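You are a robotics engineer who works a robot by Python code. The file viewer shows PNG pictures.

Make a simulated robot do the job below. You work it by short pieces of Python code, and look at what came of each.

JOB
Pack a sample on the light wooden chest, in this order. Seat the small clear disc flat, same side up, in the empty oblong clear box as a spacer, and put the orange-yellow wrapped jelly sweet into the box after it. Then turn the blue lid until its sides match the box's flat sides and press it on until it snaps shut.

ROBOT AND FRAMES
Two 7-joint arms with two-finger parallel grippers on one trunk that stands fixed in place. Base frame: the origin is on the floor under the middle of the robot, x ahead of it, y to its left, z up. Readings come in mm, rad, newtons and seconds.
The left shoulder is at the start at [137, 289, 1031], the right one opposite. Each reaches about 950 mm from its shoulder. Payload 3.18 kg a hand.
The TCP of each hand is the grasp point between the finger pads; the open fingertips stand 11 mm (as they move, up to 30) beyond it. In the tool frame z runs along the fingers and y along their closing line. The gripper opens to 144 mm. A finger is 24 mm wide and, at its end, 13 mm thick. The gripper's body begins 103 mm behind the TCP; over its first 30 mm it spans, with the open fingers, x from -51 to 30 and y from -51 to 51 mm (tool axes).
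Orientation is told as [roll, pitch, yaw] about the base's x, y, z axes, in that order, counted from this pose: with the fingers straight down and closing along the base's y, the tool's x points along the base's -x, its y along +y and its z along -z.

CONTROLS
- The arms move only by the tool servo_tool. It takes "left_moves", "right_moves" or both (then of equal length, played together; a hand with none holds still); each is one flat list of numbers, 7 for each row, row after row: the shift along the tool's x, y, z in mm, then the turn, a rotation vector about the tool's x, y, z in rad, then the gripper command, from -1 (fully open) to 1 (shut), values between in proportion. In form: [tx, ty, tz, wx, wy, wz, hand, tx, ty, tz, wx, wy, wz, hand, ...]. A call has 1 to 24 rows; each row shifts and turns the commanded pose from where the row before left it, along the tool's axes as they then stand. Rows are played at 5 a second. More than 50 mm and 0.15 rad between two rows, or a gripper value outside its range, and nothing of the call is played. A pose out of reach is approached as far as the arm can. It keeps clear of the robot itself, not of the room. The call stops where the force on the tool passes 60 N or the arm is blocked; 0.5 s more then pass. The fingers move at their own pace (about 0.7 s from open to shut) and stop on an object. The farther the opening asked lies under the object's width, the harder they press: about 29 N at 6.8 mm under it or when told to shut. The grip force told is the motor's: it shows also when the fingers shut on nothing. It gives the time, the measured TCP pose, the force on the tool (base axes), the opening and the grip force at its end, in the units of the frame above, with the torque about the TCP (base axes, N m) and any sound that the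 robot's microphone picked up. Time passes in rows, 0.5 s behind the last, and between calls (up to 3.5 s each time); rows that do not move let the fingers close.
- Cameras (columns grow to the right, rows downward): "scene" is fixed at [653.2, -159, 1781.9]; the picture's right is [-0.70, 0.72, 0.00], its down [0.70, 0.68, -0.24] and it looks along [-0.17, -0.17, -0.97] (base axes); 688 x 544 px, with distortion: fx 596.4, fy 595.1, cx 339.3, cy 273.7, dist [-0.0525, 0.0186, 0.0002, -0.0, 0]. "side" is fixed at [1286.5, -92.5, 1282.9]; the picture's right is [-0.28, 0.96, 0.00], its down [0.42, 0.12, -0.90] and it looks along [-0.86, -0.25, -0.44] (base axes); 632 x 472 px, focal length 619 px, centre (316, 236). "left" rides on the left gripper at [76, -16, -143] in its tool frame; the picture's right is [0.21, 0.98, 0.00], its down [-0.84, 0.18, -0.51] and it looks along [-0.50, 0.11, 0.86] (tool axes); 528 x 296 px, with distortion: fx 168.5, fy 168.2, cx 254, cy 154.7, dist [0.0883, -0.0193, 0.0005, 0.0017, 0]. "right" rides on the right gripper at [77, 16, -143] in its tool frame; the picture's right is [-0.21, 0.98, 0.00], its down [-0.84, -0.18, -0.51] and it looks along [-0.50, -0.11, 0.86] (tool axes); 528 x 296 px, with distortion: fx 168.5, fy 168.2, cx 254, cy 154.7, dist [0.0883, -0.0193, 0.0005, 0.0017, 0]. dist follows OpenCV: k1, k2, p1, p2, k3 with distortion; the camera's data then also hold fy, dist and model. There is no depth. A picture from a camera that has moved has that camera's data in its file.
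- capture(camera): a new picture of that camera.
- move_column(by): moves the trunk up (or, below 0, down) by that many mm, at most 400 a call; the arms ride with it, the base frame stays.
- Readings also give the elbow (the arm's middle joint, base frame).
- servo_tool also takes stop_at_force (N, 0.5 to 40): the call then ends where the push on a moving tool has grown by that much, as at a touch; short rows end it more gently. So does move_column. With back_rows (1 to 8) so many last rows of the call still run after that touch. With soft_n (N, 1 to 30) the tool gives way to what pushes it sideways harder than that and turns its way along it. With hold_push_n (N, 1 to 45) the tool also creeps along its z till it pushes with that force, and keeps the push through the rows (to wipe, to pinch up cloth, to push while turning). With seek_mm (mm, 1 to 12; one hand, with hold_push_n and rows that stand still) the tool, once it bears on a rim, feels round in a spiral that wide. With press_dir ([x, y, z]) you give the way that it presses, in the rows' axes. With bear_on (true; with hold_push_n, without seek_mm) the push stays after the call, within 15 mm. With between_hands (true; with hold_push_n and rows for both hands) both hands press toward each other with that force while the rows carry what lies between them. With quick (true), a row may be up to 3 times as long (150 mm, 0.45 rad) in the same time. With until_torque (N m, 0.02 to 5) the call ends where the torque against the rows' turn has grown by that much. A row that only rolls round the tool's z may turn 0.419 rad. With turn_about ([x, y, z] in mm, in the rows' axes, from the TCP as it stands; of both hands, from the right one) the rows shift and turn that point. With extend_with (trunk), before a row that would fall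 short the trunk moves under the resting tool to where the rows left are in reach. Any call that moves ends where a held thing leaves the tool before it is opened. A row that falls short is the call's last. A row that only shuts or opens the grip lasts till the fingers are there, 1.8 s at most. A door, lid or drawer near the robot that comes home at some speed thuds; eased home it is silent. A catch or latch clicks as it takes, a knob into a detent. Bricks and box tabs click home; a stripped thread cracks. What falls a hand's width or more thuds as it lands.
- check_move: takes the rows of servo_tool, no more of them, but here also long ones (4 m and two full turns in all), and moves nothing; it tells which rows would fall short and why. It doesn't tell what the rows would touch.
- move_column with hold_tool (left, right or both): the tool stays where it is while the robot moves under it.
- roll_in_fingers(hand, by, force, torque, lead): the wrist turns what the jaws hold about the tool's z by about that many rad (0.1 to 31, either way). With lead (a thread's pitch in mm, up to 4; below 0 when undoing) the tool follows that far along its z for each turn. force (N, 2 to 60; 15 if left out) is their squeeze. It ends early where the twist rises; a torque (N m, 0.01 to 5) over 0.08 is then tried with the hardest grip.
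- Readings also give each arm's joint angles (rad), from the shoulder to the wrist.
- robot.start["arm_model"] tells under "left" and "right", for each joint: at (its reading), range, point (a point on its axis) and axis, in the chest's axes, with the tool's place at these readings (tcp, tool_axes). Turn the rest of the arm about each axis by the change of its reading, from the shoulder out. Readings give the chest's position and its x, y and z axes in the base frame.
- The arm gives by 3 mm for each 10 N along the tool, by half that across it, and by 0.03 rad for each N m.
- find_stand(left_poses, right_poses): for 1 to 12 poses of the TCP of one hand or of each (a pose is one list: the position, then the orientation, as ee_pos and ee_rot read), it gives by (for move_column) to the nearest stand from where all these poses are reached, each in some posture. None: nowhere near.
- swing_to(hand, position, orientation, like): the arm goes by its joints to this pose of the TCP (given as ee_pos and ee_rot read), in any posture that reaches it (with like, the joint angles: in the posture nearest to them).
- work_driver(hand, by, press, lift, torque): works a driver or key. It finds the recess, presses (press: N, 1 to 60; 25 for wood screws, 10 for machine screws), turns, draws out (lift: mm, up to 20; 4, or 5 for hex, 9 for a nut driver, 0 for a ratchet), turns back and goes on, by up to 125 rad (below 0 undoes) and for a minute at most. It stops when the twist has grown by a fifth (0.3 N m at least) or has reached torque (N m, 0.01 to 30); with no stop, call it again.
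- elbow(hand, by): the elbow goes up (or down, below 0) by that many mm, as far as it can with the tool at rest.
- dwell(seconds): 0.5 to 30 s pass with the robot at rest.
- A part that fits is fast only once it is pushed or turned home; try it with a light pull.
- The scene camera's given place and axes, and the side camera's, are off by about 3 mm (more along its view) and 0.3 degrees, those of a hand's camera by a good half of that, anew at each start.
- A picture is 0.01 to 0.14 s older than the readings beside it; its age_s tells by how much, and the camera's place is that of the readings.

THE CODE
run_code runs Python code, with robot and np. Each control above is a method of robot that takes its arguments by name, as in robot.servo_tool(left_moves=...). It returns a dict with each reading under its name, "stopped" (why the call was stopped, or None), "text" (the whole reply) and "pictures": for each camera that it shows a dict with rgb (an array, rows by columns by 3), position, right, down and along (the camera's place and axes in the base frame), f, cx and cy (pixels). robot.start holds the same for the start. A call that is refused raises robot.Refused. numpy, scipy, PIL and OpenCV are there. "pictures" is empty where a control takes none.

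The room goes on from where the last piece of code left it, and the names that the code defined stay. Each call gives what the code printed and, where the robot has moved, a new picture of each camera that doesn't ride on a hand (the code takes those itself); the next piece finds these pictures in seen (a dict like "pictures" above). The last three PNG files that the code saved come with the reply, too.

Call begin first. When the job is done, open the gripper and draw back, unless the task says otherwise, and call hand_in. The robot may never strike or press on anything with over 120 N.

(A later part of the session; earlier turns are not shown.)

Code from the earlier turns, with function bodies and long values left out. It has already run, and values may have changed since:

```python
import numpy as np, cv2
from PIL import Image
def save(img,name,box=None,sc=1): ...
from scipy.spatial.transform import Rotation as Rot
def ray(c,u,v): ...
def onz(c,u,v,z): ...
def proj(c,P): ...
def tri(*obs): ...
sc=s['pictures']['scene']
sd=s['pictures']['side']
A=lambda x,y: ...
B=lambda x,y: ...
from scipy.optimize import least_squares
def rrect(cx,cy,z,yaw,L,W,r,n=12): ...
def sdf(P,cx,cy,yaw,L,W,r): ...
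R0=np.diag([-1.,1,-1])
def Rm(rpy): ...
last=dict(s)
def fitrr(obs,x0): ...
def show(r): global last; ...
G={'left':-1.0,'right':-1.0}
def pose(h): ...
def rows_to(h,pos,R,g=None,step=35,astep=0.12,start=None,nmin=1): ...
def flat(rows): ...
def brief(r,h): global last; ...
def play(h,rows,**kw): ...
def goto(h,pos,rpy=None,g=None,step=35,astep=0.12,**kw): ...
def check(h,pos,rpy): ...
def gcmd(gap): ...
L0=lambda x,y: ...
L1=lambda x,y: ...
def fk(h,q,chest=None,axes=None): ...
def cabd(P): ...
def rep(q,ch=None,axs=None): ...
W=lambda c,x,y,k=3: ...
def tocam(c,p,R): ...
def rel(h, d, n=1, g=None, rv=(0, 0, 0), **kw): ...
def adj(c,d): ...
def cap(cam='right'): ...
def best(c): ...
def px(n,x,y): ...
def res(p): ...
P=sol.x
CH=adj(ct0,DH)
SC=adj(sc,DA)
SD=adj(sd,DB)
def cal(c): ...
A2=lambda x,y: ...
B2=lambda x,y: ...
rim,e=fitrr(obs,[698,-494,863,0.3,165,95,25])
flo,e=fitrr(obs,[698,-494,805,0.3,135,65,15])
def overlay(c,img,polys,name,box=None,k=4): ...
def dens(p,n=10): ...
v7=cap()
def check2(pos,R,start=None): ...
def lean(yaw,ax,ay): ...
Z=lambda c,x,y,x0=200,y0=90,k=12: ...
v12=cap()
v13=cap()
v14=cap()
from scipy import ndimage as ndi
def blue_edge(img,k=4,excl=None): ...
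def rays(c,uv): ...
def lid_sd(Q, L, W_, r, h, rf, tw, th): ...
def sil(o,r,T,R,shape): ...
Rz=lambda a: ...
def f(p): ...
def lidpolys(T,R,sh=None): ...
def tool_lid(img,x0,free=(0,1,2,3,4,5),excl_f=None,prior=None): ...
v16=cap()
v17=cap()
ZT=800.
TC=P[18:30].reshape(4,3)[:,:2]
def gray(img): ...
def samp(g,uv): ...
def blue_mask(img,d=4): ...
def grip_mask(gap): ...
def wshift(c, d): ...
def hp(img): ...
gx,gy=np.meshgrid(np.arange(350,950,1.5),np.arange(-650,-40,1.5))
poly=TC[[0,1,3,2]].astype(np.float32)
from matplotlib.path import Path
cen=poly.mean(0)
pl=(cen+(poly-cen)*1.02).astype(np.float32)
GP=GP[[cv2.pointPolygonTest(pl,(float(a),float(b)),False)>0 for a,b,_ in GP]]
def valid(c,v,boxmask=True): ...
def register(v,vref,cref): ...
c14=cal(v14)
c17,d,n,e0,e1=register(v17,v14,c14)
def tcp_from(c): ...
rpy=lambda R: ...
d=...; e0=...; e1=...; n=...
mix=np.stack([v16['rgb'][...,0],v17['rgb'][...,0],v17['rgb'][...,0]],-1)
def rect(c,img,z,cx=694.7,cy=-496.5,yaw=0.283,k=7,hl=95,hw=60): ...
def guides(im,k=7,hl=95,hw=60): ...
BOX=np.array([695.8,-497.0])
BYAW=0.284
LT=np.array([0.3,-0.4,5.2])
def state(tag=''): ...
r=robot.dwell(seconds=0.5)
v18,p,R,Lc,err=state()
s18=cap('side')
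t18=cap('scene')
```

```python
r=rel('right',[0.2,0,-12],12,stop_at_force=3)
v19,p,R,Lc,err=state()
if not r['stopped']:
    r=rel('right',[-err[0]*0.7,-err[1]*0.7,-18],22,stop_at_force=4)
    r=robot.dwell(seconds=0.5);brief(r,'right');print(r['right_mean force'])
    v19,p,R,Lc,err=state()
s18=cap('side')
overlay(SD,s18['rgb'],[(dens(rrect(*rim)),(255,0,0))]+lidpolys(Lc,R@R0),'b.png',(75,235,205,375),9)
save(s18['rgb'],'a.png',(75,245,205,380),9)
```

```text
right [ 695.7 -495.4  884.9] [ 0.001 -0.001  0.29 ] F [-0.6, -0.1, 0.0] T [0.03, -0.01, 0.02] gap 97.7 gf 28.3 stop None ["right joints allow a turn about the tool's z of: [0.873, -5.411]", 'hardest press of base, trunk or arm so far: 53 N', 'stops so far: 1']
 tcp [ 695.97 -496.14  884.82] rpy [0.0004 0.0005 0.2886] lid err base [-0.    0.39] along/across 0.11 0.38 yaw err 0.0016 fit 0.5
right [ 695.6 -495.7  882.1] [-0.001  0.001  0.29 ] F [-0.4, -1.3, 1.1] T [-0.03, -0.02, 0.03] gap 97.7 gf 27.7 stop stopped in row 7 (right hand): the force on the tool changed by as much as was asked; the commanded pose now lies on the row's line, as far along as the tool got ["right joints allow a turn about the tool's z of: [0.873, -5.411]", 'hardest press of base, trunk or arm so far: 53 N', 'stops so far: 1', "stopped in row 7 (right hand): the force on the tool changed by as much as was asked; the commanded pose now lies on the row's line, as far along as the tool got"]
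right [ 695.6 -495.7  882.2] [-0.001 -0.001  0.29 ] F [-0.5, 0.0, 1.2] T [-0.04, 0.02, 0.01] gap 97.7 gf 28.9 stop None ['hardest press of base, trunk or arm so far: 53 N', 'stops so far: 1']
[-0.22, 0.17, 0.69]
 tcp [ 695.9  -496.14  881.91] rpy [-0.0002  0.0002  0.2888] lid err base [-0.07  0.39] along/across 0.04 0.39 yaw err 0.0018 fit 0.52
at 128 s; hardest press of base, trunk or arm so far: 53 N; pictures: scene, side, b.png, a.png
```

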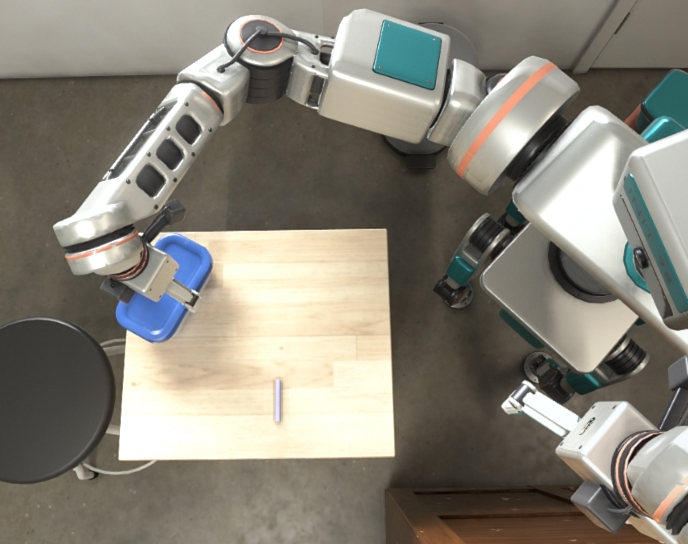

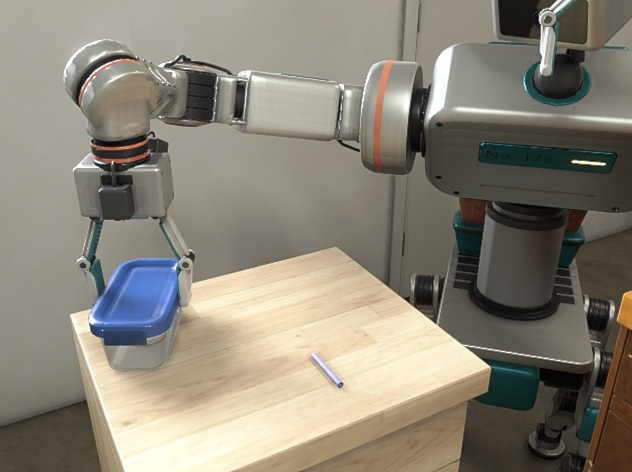

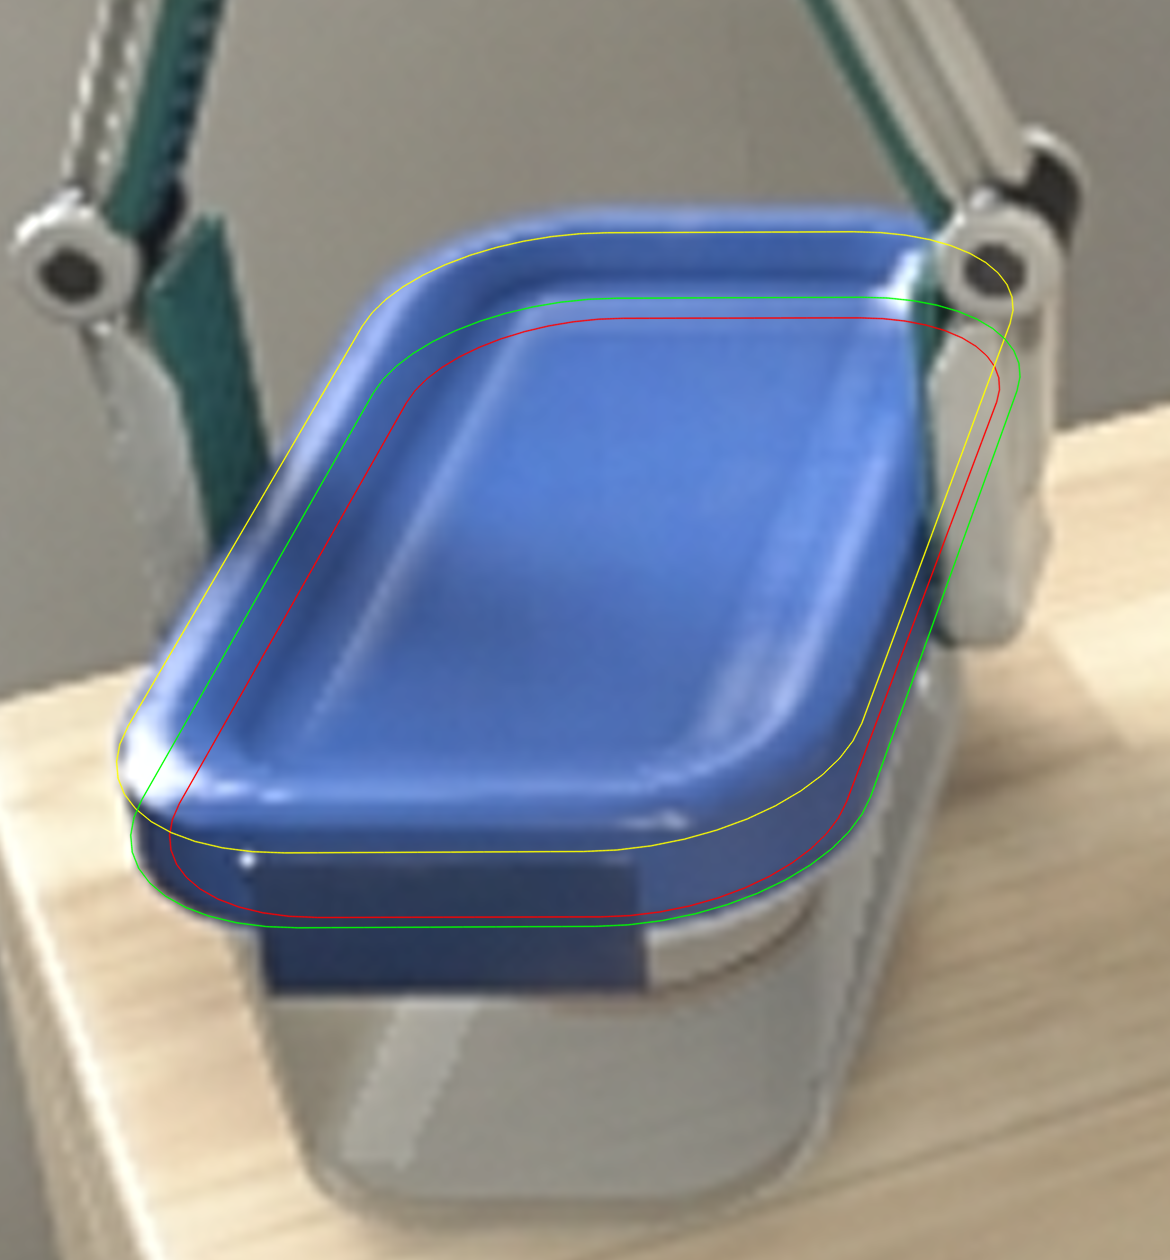

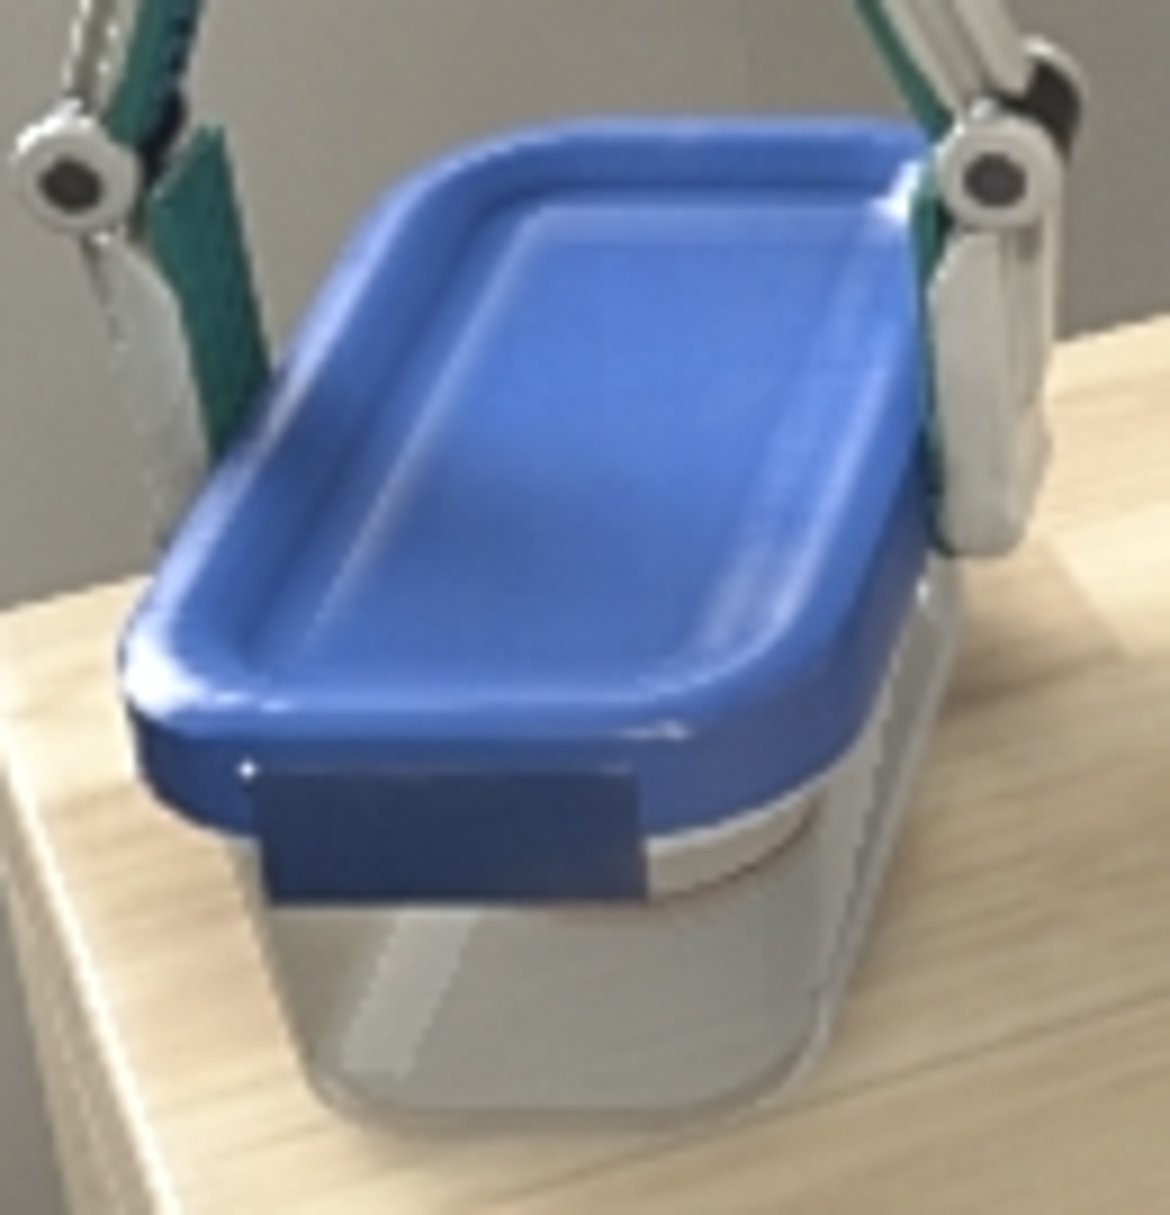

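```python
g=G['right']
def meanT(n=4):
    F=[];T=[]
    for i in range(n):
        r=robot.dwell(seconds=0.5);F.append(r['right_mean force']);T.append(r['right_wrist_torque'])
    last.update({k:v for k,v in r.items() if k!='pictures'})
    F=np.mean(F,0);T=np.mean(T,0)
    c=np.array([-T[1],T[0]])/max(F[2],0.5)*1000
    u=np.array([np.cos(BYAW),np.sin(BYAW)]);w=np.array([-u[1],u[0]])
    print('z',r['right_ee_pos'],r['right_ee_rot'],'F',F.round(2),'T',T.round(3),'cop along/across',round(c@u,1),round(c@w,1))
r=robot.servo_tool(right_moves=flat([[0,0,0,0,0,0,g]]*10),hold_push_n=8);brief(r,'right')
meanT(2)
v19,p,R,Lc,err=state()
```

```text
right [ 695.5 -495.3  881.7] [-0.007  0.004  0.289] F [1.0, -0.4, 8.1] T [-0.31, 0.11, 0.06] gap 97.7 gf 28.5 stop None ["right joints allow a turn about the tool's z of: [0.873, -5.411]", 'hardest press of base, trunk or arm so far: 53 N', 'stops so far: 1']
z [695.4, -495.2, 881.7] [-0.009, 0.004, 0.289] F [ 0.29 -0.62  8.06] T [-0.345  0.09   0.035] cop along/across -22.7 -37.9
 tcp [ 695.66 -495.45  881.55] rpy [-0.0097  0.0025  0.2893] lid err base [-0.31  1.03] along/across -0.01 1.07 yaw err 0.0023 fit 0.52
at 132 s; hardest press of base, trunk or arm so far: 53 N; pictures: scene, side
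```

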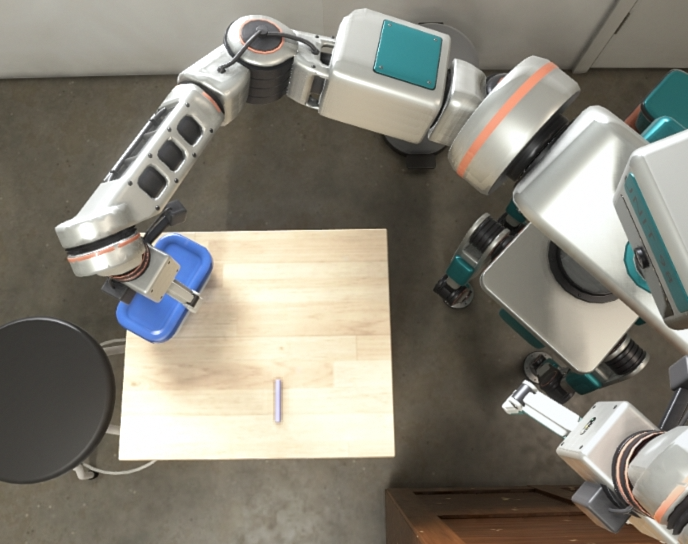

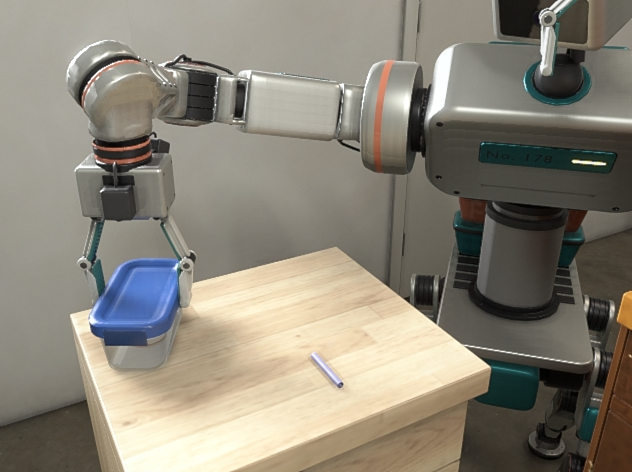

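```python
u3=np.array([np.cos(BYAW),np.sin(BYAW),0]);w3_=np.array([-u3[1],u3[0],0])
rel('right',[0,0,5],3)
rel('right',-1.2*w3_-0.2*u3,2)
r=robot.dwell(seconds=0.5);brief(r,'right')
v19,p,R,Lc,err=state()
r=rel('right',[0,0,-16],22,stop_at_force=4)
meanT(1)
v19,p,R,Lc,err=state()
```

```text
right [ 696.9 -496.5  883.3] [ 0.002 -0.001  0.29 ] F [0.6, -0.4, -0.5] T [-0.01, 0.0, 0.0] gap 97.7 gf 28.3 stop None ["right joints allow a turn about the tool's z of: [0.873, -5.411]", 'hardest press of base, trunk or arm so far: 53 N', 'stops so far: 1']
right [ 695.4 -497.5  883.3] [ 0.002 -0.001  0.29 ] F [0.3, 1.2, -0.3] T [0.01, -0.01, 0.01] gap 97.7 gf 28.3 stop None ["right joints allow a turn about the tool's z of: [0.873, -5.411]", 'hardest press of base, trunk or arm so far: 53 N', 'stops so far: 1']
right [ 695.4 -497.1  883.7] [ 0.002 -0.001  0.29 ] F [-0.2, 0.8, -0.6] T [-0.01, 0.01, 0.0] gap 97.7 gf 27.7 stop None ['hardest press of base, trunk or arm so far: 53 N', 'stops so far: 1']
 tcp [ 696.34 -497.21  883.14] rpy [0.0004 0.0003 0.2886] lid err base [ 0.37 -0.67] along/across 0.16 -0.75 yaw err 0.0016 fit 0.53
right [ 695.3 -495.3  883. ] [ 0.002 -0.001  0.29 ] F [0.7, -0.6, 0.7] T [0.03, -0.02, 0.03] gap 97.7 gf 28.2 stop stopped in row 6 (right hand): the force on the tool changed by as much as was asked; the commanded pose now lies on the row's line, as far along as the tool got ["right joints allow a turn about the tool's z of: [0.873, -5.411]", 'hardest press of base, trunk or arm so far: 53 N', 'stops so far: 1', "stopped in row 6 (right hand): the force on the tool changed by as much as was asked; the commanded pose now lies on the row's line, as far along as the tool got"]
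z [695.3, -495.3, 883.1] [0.002, -0.001, 0.29] F [0.06 0.1  0.02] T [-0.01 -0.04 -0.02] cop along/across 71.2 -41.6
 tcp [ 696.29 -497.22  881.87] rpy [ 0.0013 -0.001   0.2886] lid err base [ 0.32 -0.68] along/across 0.11 -0.74 yaw err 0.0016 fit 0.5
at 136 s; hardest press of base, trunk or arm so far: 53 N; pictures: scene, side
```

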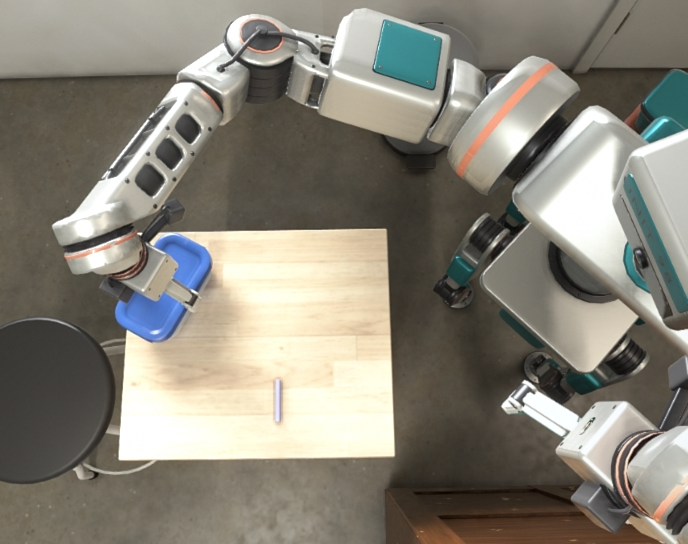

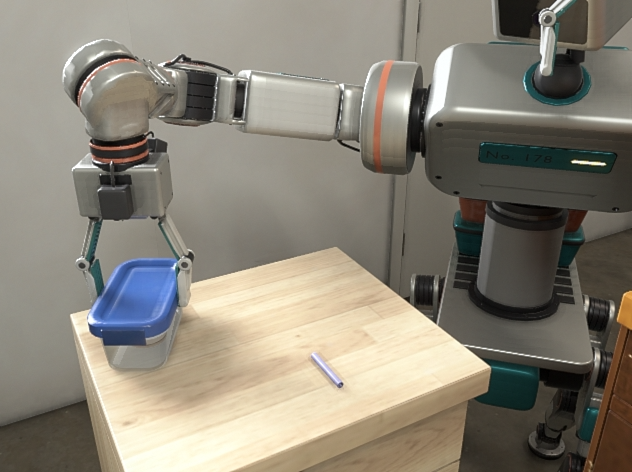

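```python
r=robot.servo_tool(right_moves=flat([[0,0,0,0,0,0,g]]*10),hold_push_n=8);brief(r,'right')
meanT(3)
v19,p,R,Lc,err=state()
```

```text
right [ 694.5 -495.3  880. ] [ 0.012 -0.008  0.291] F [-0.7, -0.6, 6.9] T [0.43, -0.1, 0.03] gap 97.7 gf 28.2 stop None ["right joints allow a turn about the tool's z of: [0.873, -5.411]", 'hardest press of base, trunk or arm so far: 53 N', 'stops so far: 1']
z [694.7, -496.5, 879.3] [0.0, 0.0, 0.288] F [-0.14  0.46  2.96] T [ 0.12  -0.013  0.003] cop along/across 15.7 37.7
 tcp [ 695.62 -497.12  877.92] rpy [-0.0009 -0.0005  0.2886] lid err base [-0.35 -0.6 ] along/across -0.5 -0.48 yaw err 0.0016 fit 0.54
at 140 s; hardest press of base, trunk or arm so far: 53 N; pictures: scene, side
```

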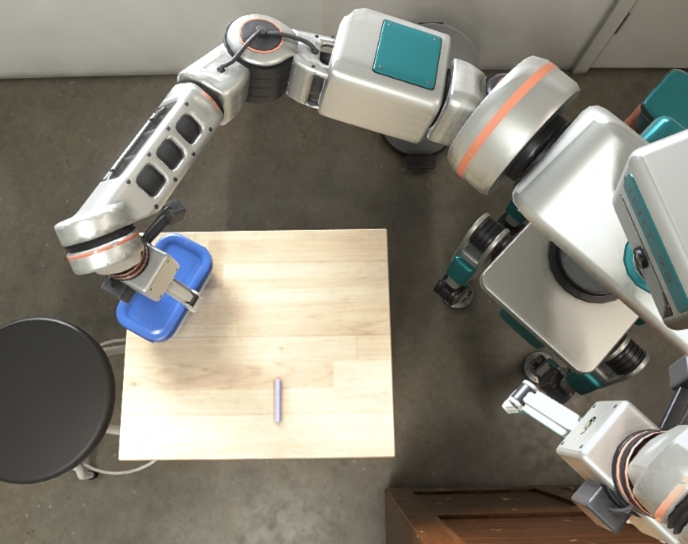

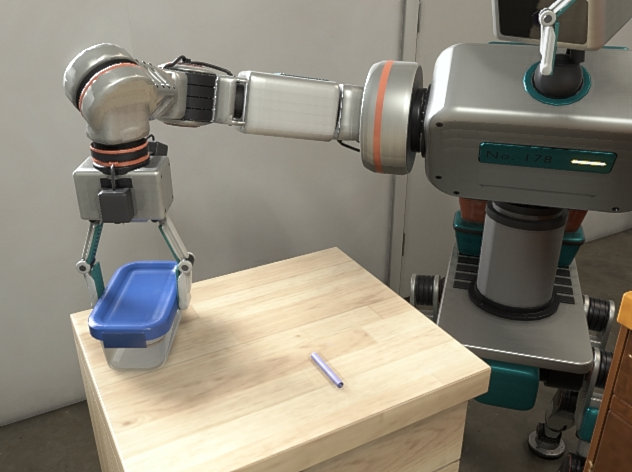

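```python
r=rel('right',0.15*w3_+[0,0,-14],20,stop_at_force=6)
meanT(2)
v19,p,R,Lc,err=state()
s18=cap('side')
save(s18['rgb'],'a.png',(75,245,205,380),9)
```

```text
right [ 695.5 -495.4  871.5] [0.002 0.    0.288] F [0.4, 1.2, 0.0] T [0.01, -0.04, 0.01] gap 97.7 gf 28.4 stop stopped in row 13 (right hand): the force on the tool changed by as much as was asked; the commanded pose now lies on the row's line, as far along as the tool got ["right joints allow a turn about the tool's z of: [0.873, -5.411]", 'hardest press of base, trunk or arm so far: 53 N', 'stops so far: 1', "stopped in row 13 (right hand): the force on the tool changed by as much as was asked; the commanded pose now lies on the row's line, as far along as the tool got"]
z [695.5, -495.5, 871.5] [0.002, 0.0, 0.288] F [-0.26  0.03 -0.43] T [-0.01  0.01  0.01] cop along/across -24.8 -13.6
 tcp [ 696.19 -496.97  871.97] rpy [ 0.0002 -0.0003  0.2884] lid err base [ 0.22 -0.44] along/across 0.09 -0.48 yaw err 0.0014 fit 0.58
at 144 s; hardest press of base, trunk or arm so far: 53 N; pictures: scene, side, a.png
```

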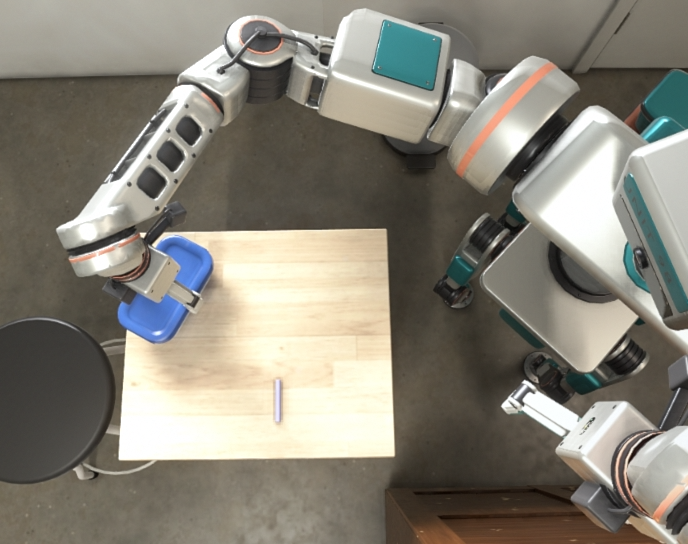

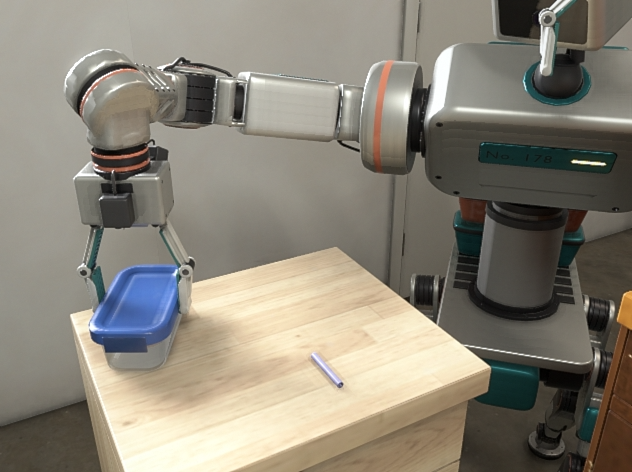

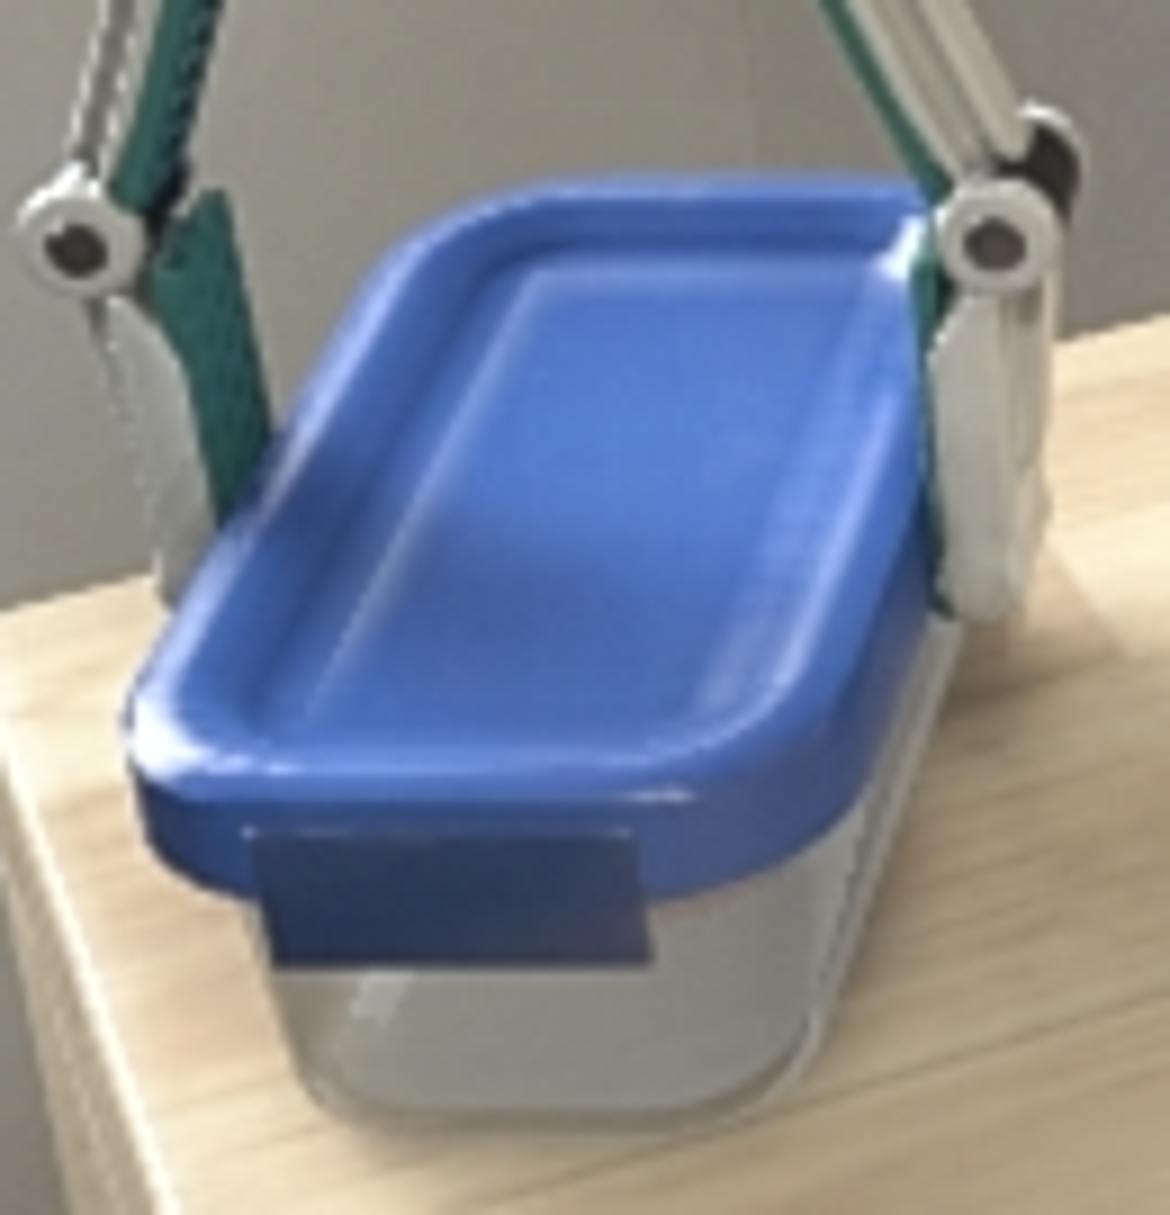

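```python
for fN in (12,22):
    r=robot.servo_tool(right_moves=flat([[0,0,0,0,0,0,g]]*10),hold_push_n=fN);brief(r,'right')
    meanT(1)
    v19,p,R,Lc,err=state()
    x,(T,R_),e,uv=tool_lid(v19['rgb'],[0,0,4,0,0,0],free=(0,1,2,5));print(x,e)
    if 'click' in r['text'] or 'snap' in r['text']: break
```

```text
right [ 695.6 -495.2  871.4] [0.    0.    0.288] F [0.7, -1.9, 10.9] T [-0.02, 0.16, 0.01] gap 97.7 gf 28.4 stop None ["right joints allow a turn about the tool's z of: [0.873, -5.411]", 'heard: snap', 'hardest press of base, trunk or arm so far: 53 N', 'stops so far: 1']
z [695.6, -495.1, 871.4] [0.0, 0.0, 0.288] F [-0.4  -2.63 11.6 ] T [-0.03  0.15  0.  ] cop along/across -13.1 1.1
 tcp [ 696.18 -496.49  871.95] rpy [-0.0007 -0.0007  0.2886] lid err base [0.21 0.03] along/across 0.22 -0.03 yaw err 0.0016 fit 0.58
[-0.436  -0.8948  3.7438  0.      0.      0.0144] 0.3023955222020873
at 147 s; hardest press of base, trunk or arm so far: 53 N; pictures: scene, side
```

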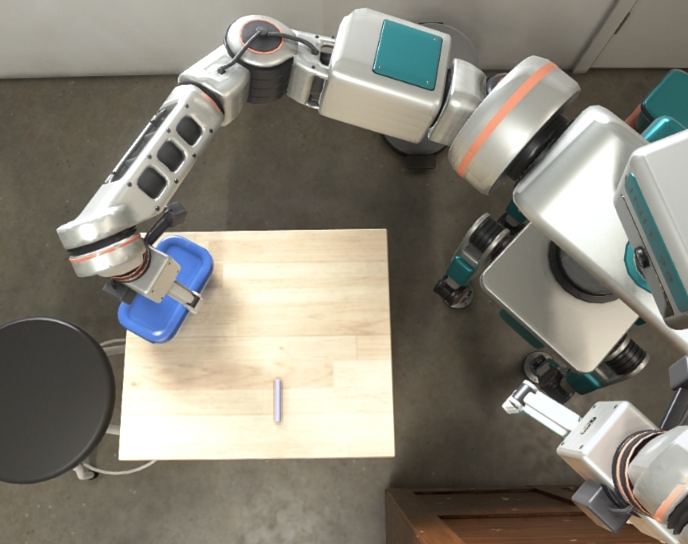

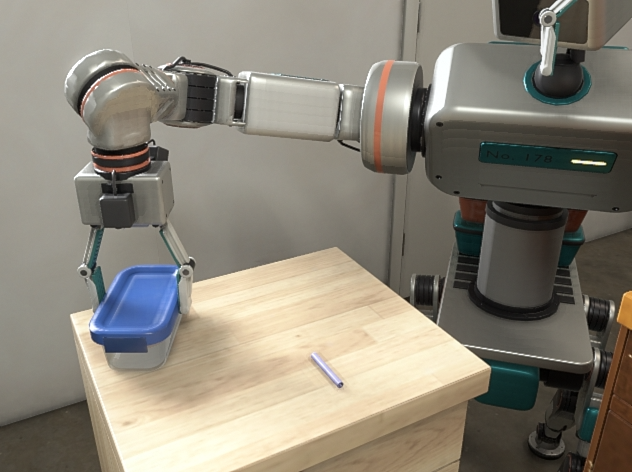

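```python
r=robot.servo_tool(right_moves=flat([[0,0,0,0,0,0,g]]*8),hold_push_n=22);brief(r,'right')
meanT(1)
v19,p,R,Lc,err=state()
sA=cap('side')
rel('right',[0,0,7],7)
meanT(1)
rel('right',[0,0,6],8)
meanT(2)
v20,p,R,Lc,err=state()
sB=cap('side')
im=np.hstack([sA['rgb'][245:385,80:200],sB['rgb'][245:385,80:200]])
save(im,'a.png',None,6)
```

```text
right [ 695.5 -494.9  871.1] [-0.003 -0.008  0.287] F [0.7, -1.0, 20.9] T [-0.02, 0.07, -0.07] gap 97.7 gf 27.9 stop None ["right joints allow a turn about the tool's z of: [0.873, -5.585]", 'hardest press of base, trunk or arm so far: 53 N', 'stops so far: 1']
z [695.5, -494.9, 871.1] [-0.003, -0.008, 0.287] F [ 0.87 -2.13 19.88] T [-0.04  0.03 -0.06] cop along/across -2.0 -1.5
 tcp [ 696.02 -496.27  871.64] rpy [-0.0033 -0.0082  0.2887] lid err base [0.09 0.26] along/across 0.16 0.22 yaw err 0.0017 fit 0.61
right [ 695.5 -495.   871.2] [-0.003 -0.008  0.289] F [-0.3, 2.2, 4.9] T [0.01, -0.11, 0.01] gap 97.7 gf 28.2 stop None ["right joints allow a turn about the tool's z of: [0.873, -5.411]", 'hardest press of base, trunk or arm so far: 53 N', 'stops so far: 1']
z [695.5, -495.3, 871.2] [-0.001, -0.008, 0.289] F [-0.52  2.14  4.26] T [ 0.   -0.1   0.05] cop along/across 22.5 -6.6
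right [ 696.4 -496.5  873.9] [0.002 0.    0.288] F [0.6, -1.0, -1.4] T [0.0, 0.01, 0.01] gap 97.7 gf 28.4 stop None ["right joints allow a turn about the tool's z of: [0.873, -5.411]", 'hardest press of base, trunk or arm so far: 53 N', 'stops so far: 1']
z [696.5, -496.6, 873.8] [0.002, 0.0, 0.288] F [ 0.2   0.12 -1.42] T [-0.005  0.01   0.01 ] cop along/across -22.0 -4.0
 tcp [ 696.44 -496.97  873.56] rpy [ 0.0003 -0.0001  0.2885] lid err base [ 0.47 -0.44] along/across 0.32 -0.55 yaw err 0.0015 fit 0.57
at 154 s; hardest press of base, trunk or arm so far: 53 N; pictures: scene, side, a.png
```

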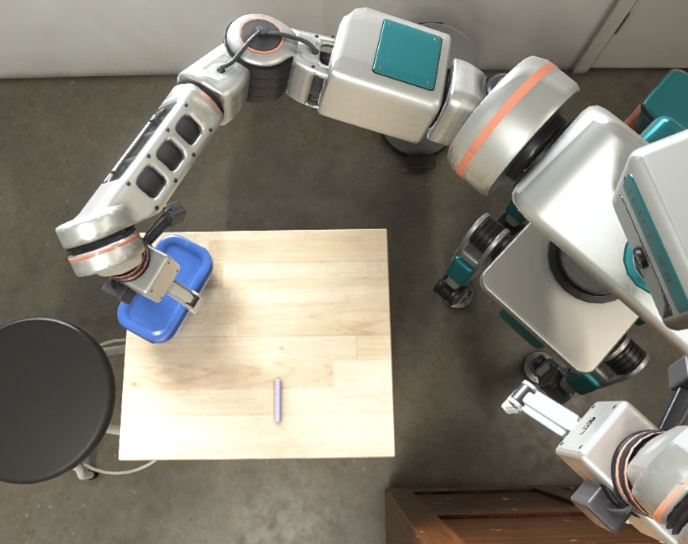

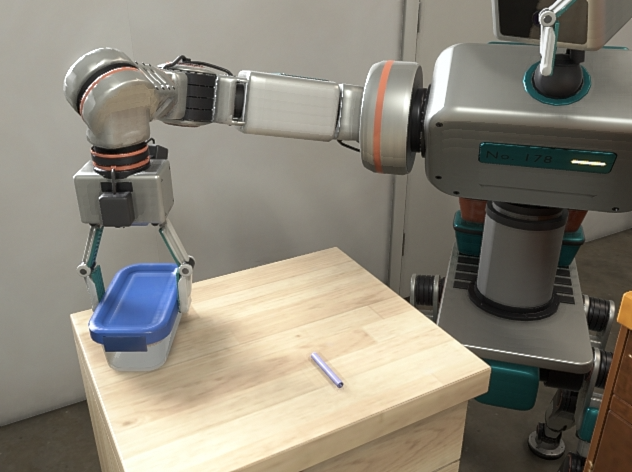

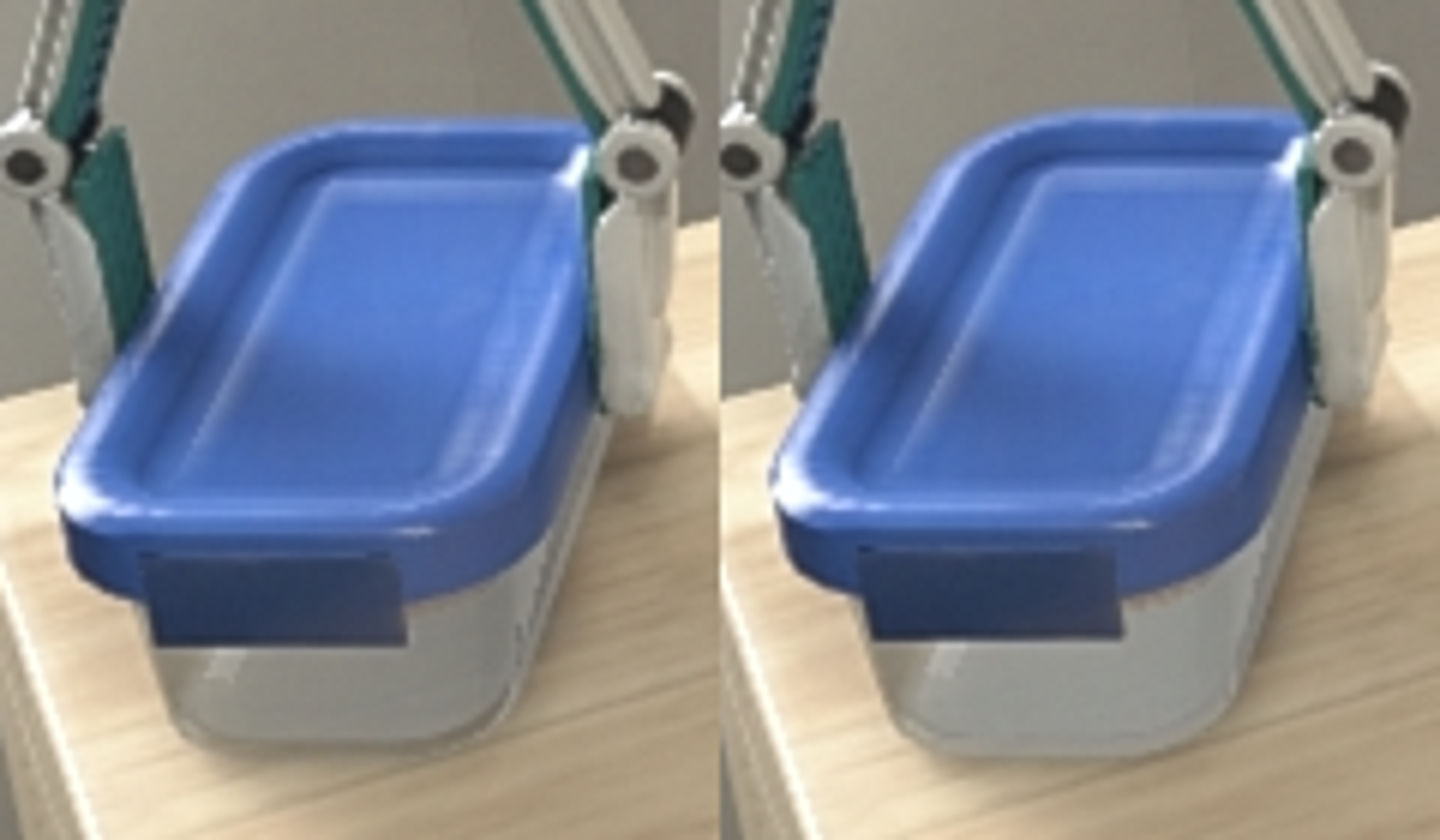

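```python
rel('right',[0,0,4],6)
meanT(2)
sB=cap('side')
im=np.hstack([sA['rgb'][245:385,80:200],sB['rgb'][245:385,80:200]])
save(im,'a.png',None,6)
r=rel('right',[0,0,-10],20,stop_at_force=3)
meanT(1)
v20,p,R,Lc,err=state()
```

```text
right [ 695.1 -496.4  878.9] [0.002 0.    0.288] F [0.6, -1.0, -1.6] T [-0.03, 0.0, 0.04] gap 97.7 gf 28.1 stop None ["right joints allow a turn about the tool's z of: [0.873, -5.411]", 'hardest press of base, trunk or arm so far: 53 N', 'stops so far: 1']
z [695.0, -496.5, 878.8] [0.002, 0.0, 0.288] F [-0.05  0.22 -1.31] T [0.   0.02 0.02] cop along/across -38.4 11.2
right [ 694.5 -496.9  872.2] [-0.001 -0.004  0.292] F [1.0, -0.1, 0.3] T [-0.04, -0.12, 0.03] gap 97.7 gf 28.0 stop stopped in row 17 (right hand): the force on the tool changed by as much as was asked; the commanded pose now lies on the row's line, as far along as the tool got ["right joints allow a turn about the tool's z of: [0.873, -5.411]", 'hardest press of base, trunk or arm so far: 53 N', 'stops so far: 1', "stopped in row 17 (right hand): the force on the tool changed by as much as was asked; the commanded pose now lies on the row's line, as far along as the tool got"]
z [694.5, -496.9, 872.2] [-0.001, -0.002, 0.292] F [0.25 0.39 0.87] T [-0.03 -0.1   0.  ] cop along/across 100.7 -65.3
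 tcp [ 695.36 -497.5   872.44] rpy [-0.0012 -0.0023  0.2887] lid err base [-0.6  -0.97] along/across -0.85 -0.77 yaw err 0.0017 fit 0.58
at 162 s; hardest press of base, trunk or arm so far: 53 N; pictures: scene, side, a.png
```

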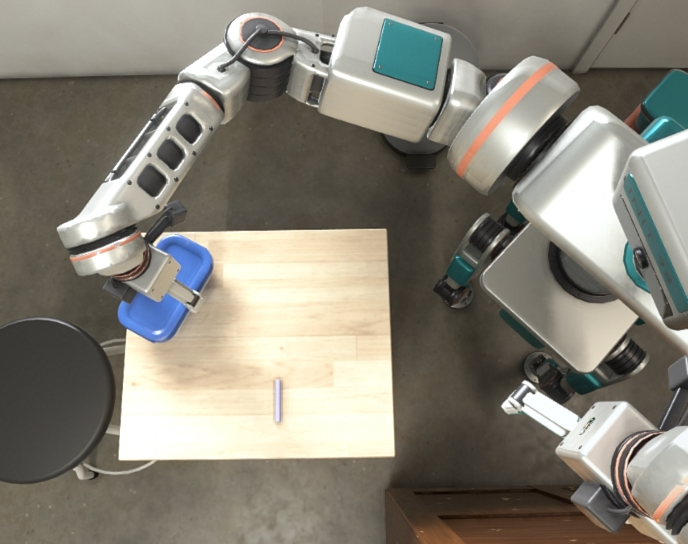

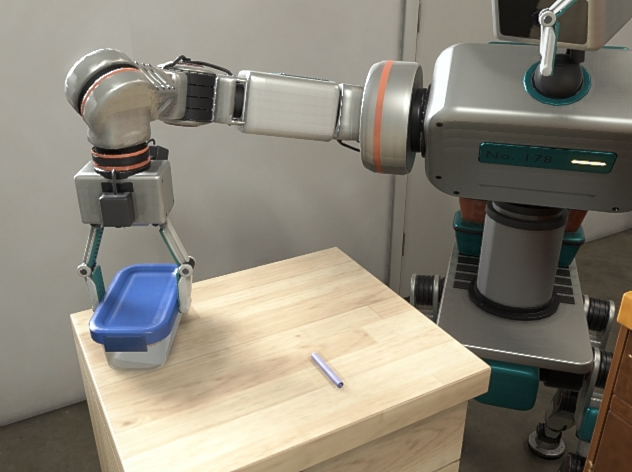

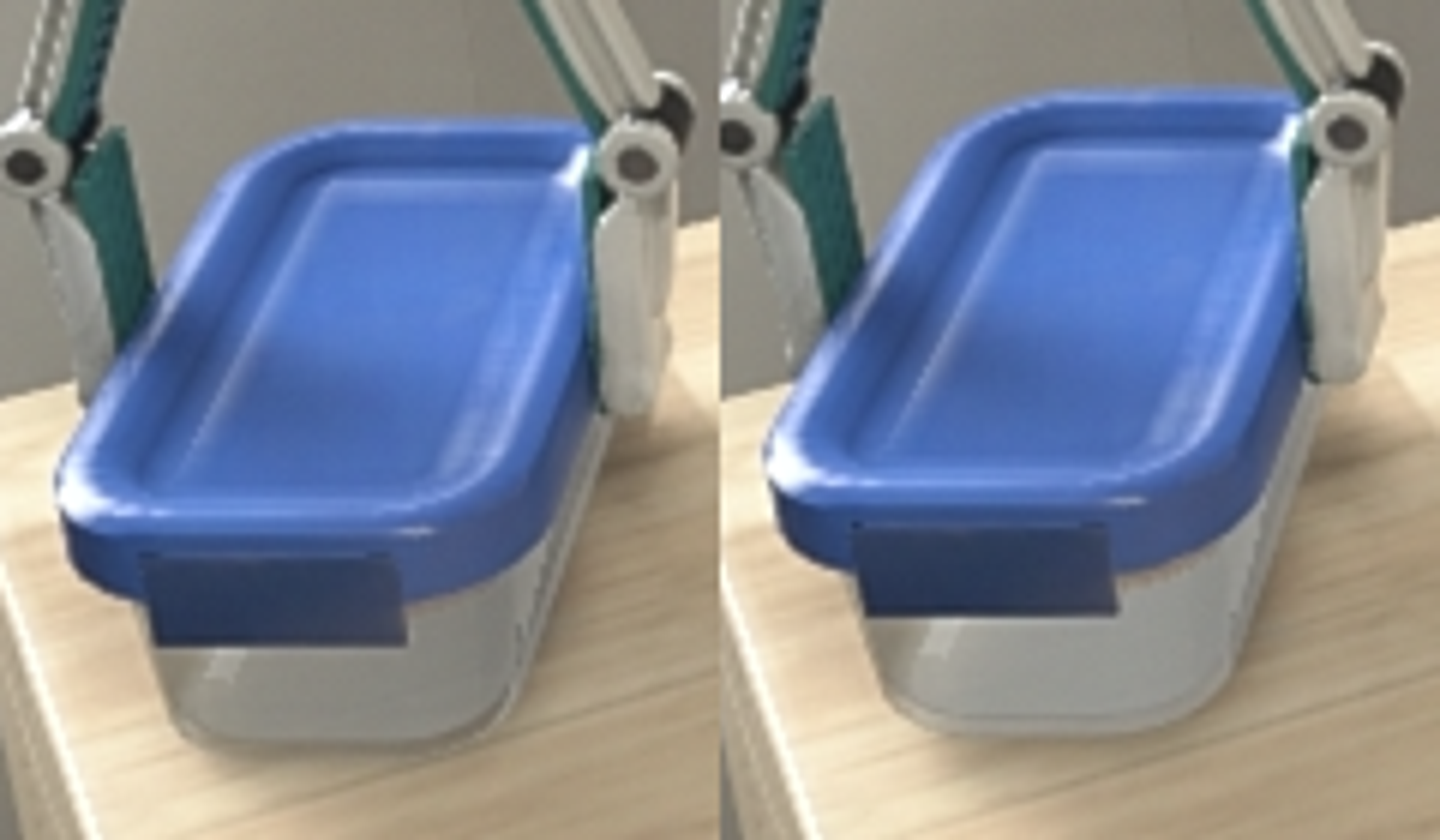

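```python
rel('right',[0,0,-0.8],2)
play('right',[[0,0,0,0,0,0,gcmd(k)] for k in (94,98,102,106,112,120,128,128)])
rel('right',[0,0,30],5)
rel('right',[0,0,40],3,g=-1)
v21=cap();save(v21['rgb'],'a.png',(150,10,350,200),6)
print(check2([590,-360,930],Rm([0,0,1.85])))
goto('right',[620,-400,945],[0,0,1.0],step=18)
goto('right',[610,-365,900],[0,0,1.85],step=12)
v22=cap();save(v22['rgb'],'b.png',None,3)
```

```text
right [ 694.5 -496.8  872.2] [-0.003 -0.004  0.292] F [0.8, 0.0, 1.3] T [-0.02, -0.11, -0.05] gap 97.7 gf 28.1 stop None ["right joints allow a turn about the tool's z of: [0.873, -5.411]", 'hardest press of base, trunk or arm so far: 53 N', 'stops so far: 1']
right [ 695.2 -496.   870.9] [ 0.005 -0.003  0.287] F [-0.9, 0.1, 0.3] T [0.01, 0.03, 0.01] gap 127.9 gf 0.1 stop None ["right joints allow a turn about the tool's z of: [0.873, -5.411]", 'hardest press of base, trunk or arm so far: 53 N', 'stops so far: 1']
right [ 696.3 -497.   901.2] [ 0.008 -0.002  0.289] F [0.3, -0.1, -0.1] T [0.0, 0.01, -0.04] gap 127.9 gf 0.1 stop None ["right joints allow a turn about the tool's z of: [0.873, -5.411]", 'hardest press of base, trunk or arm so far: 53 N', 'stops so far: 1']
right [ 694.7 -497.8  940.7] [ 0.007 -0.002  0.289] F [-0.5, -0.3, -0.5] T [0.01, -0.05, 0.03] gap 143.8 gf 0.1 stop None ["right joints allow a turn about the tool's z of: [1.047, -5.411]", 'hardest press of base, trunk or arm so far: 53 N', 'stops so far: 1']
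every row is in reach
right [ 621.2 -398.4  945.1] [-0.004  0.005  0.998] F [-0.4, -0.5, 0.7] T [0.04, -0.01, 0.02] gap 143.8 gf 0.0 stop None ["right joints allow a turn about the tool's z of: [1.396, -5.061]", 'hardest press of base, trunk or arm so far: 53 N', 'stops so far: 1']
right [ 609.7 -365.   899.6] [-0.001  0.001  1.848] F [0.0, -0.2, -0.2] T [-0.03, -0.01, -0.02] gap 143.8 gf 0.0 stop None ["right joints allow a turn about the tool's z of: [2.094, -4.363]", 'hardest press of base, trunk or arm so far: 53 N', 'stops so far: 1']
at 172 s; hardest press of base, trunk or arm so far: 53 N; pictures: scene, side, a.png, b.png
```

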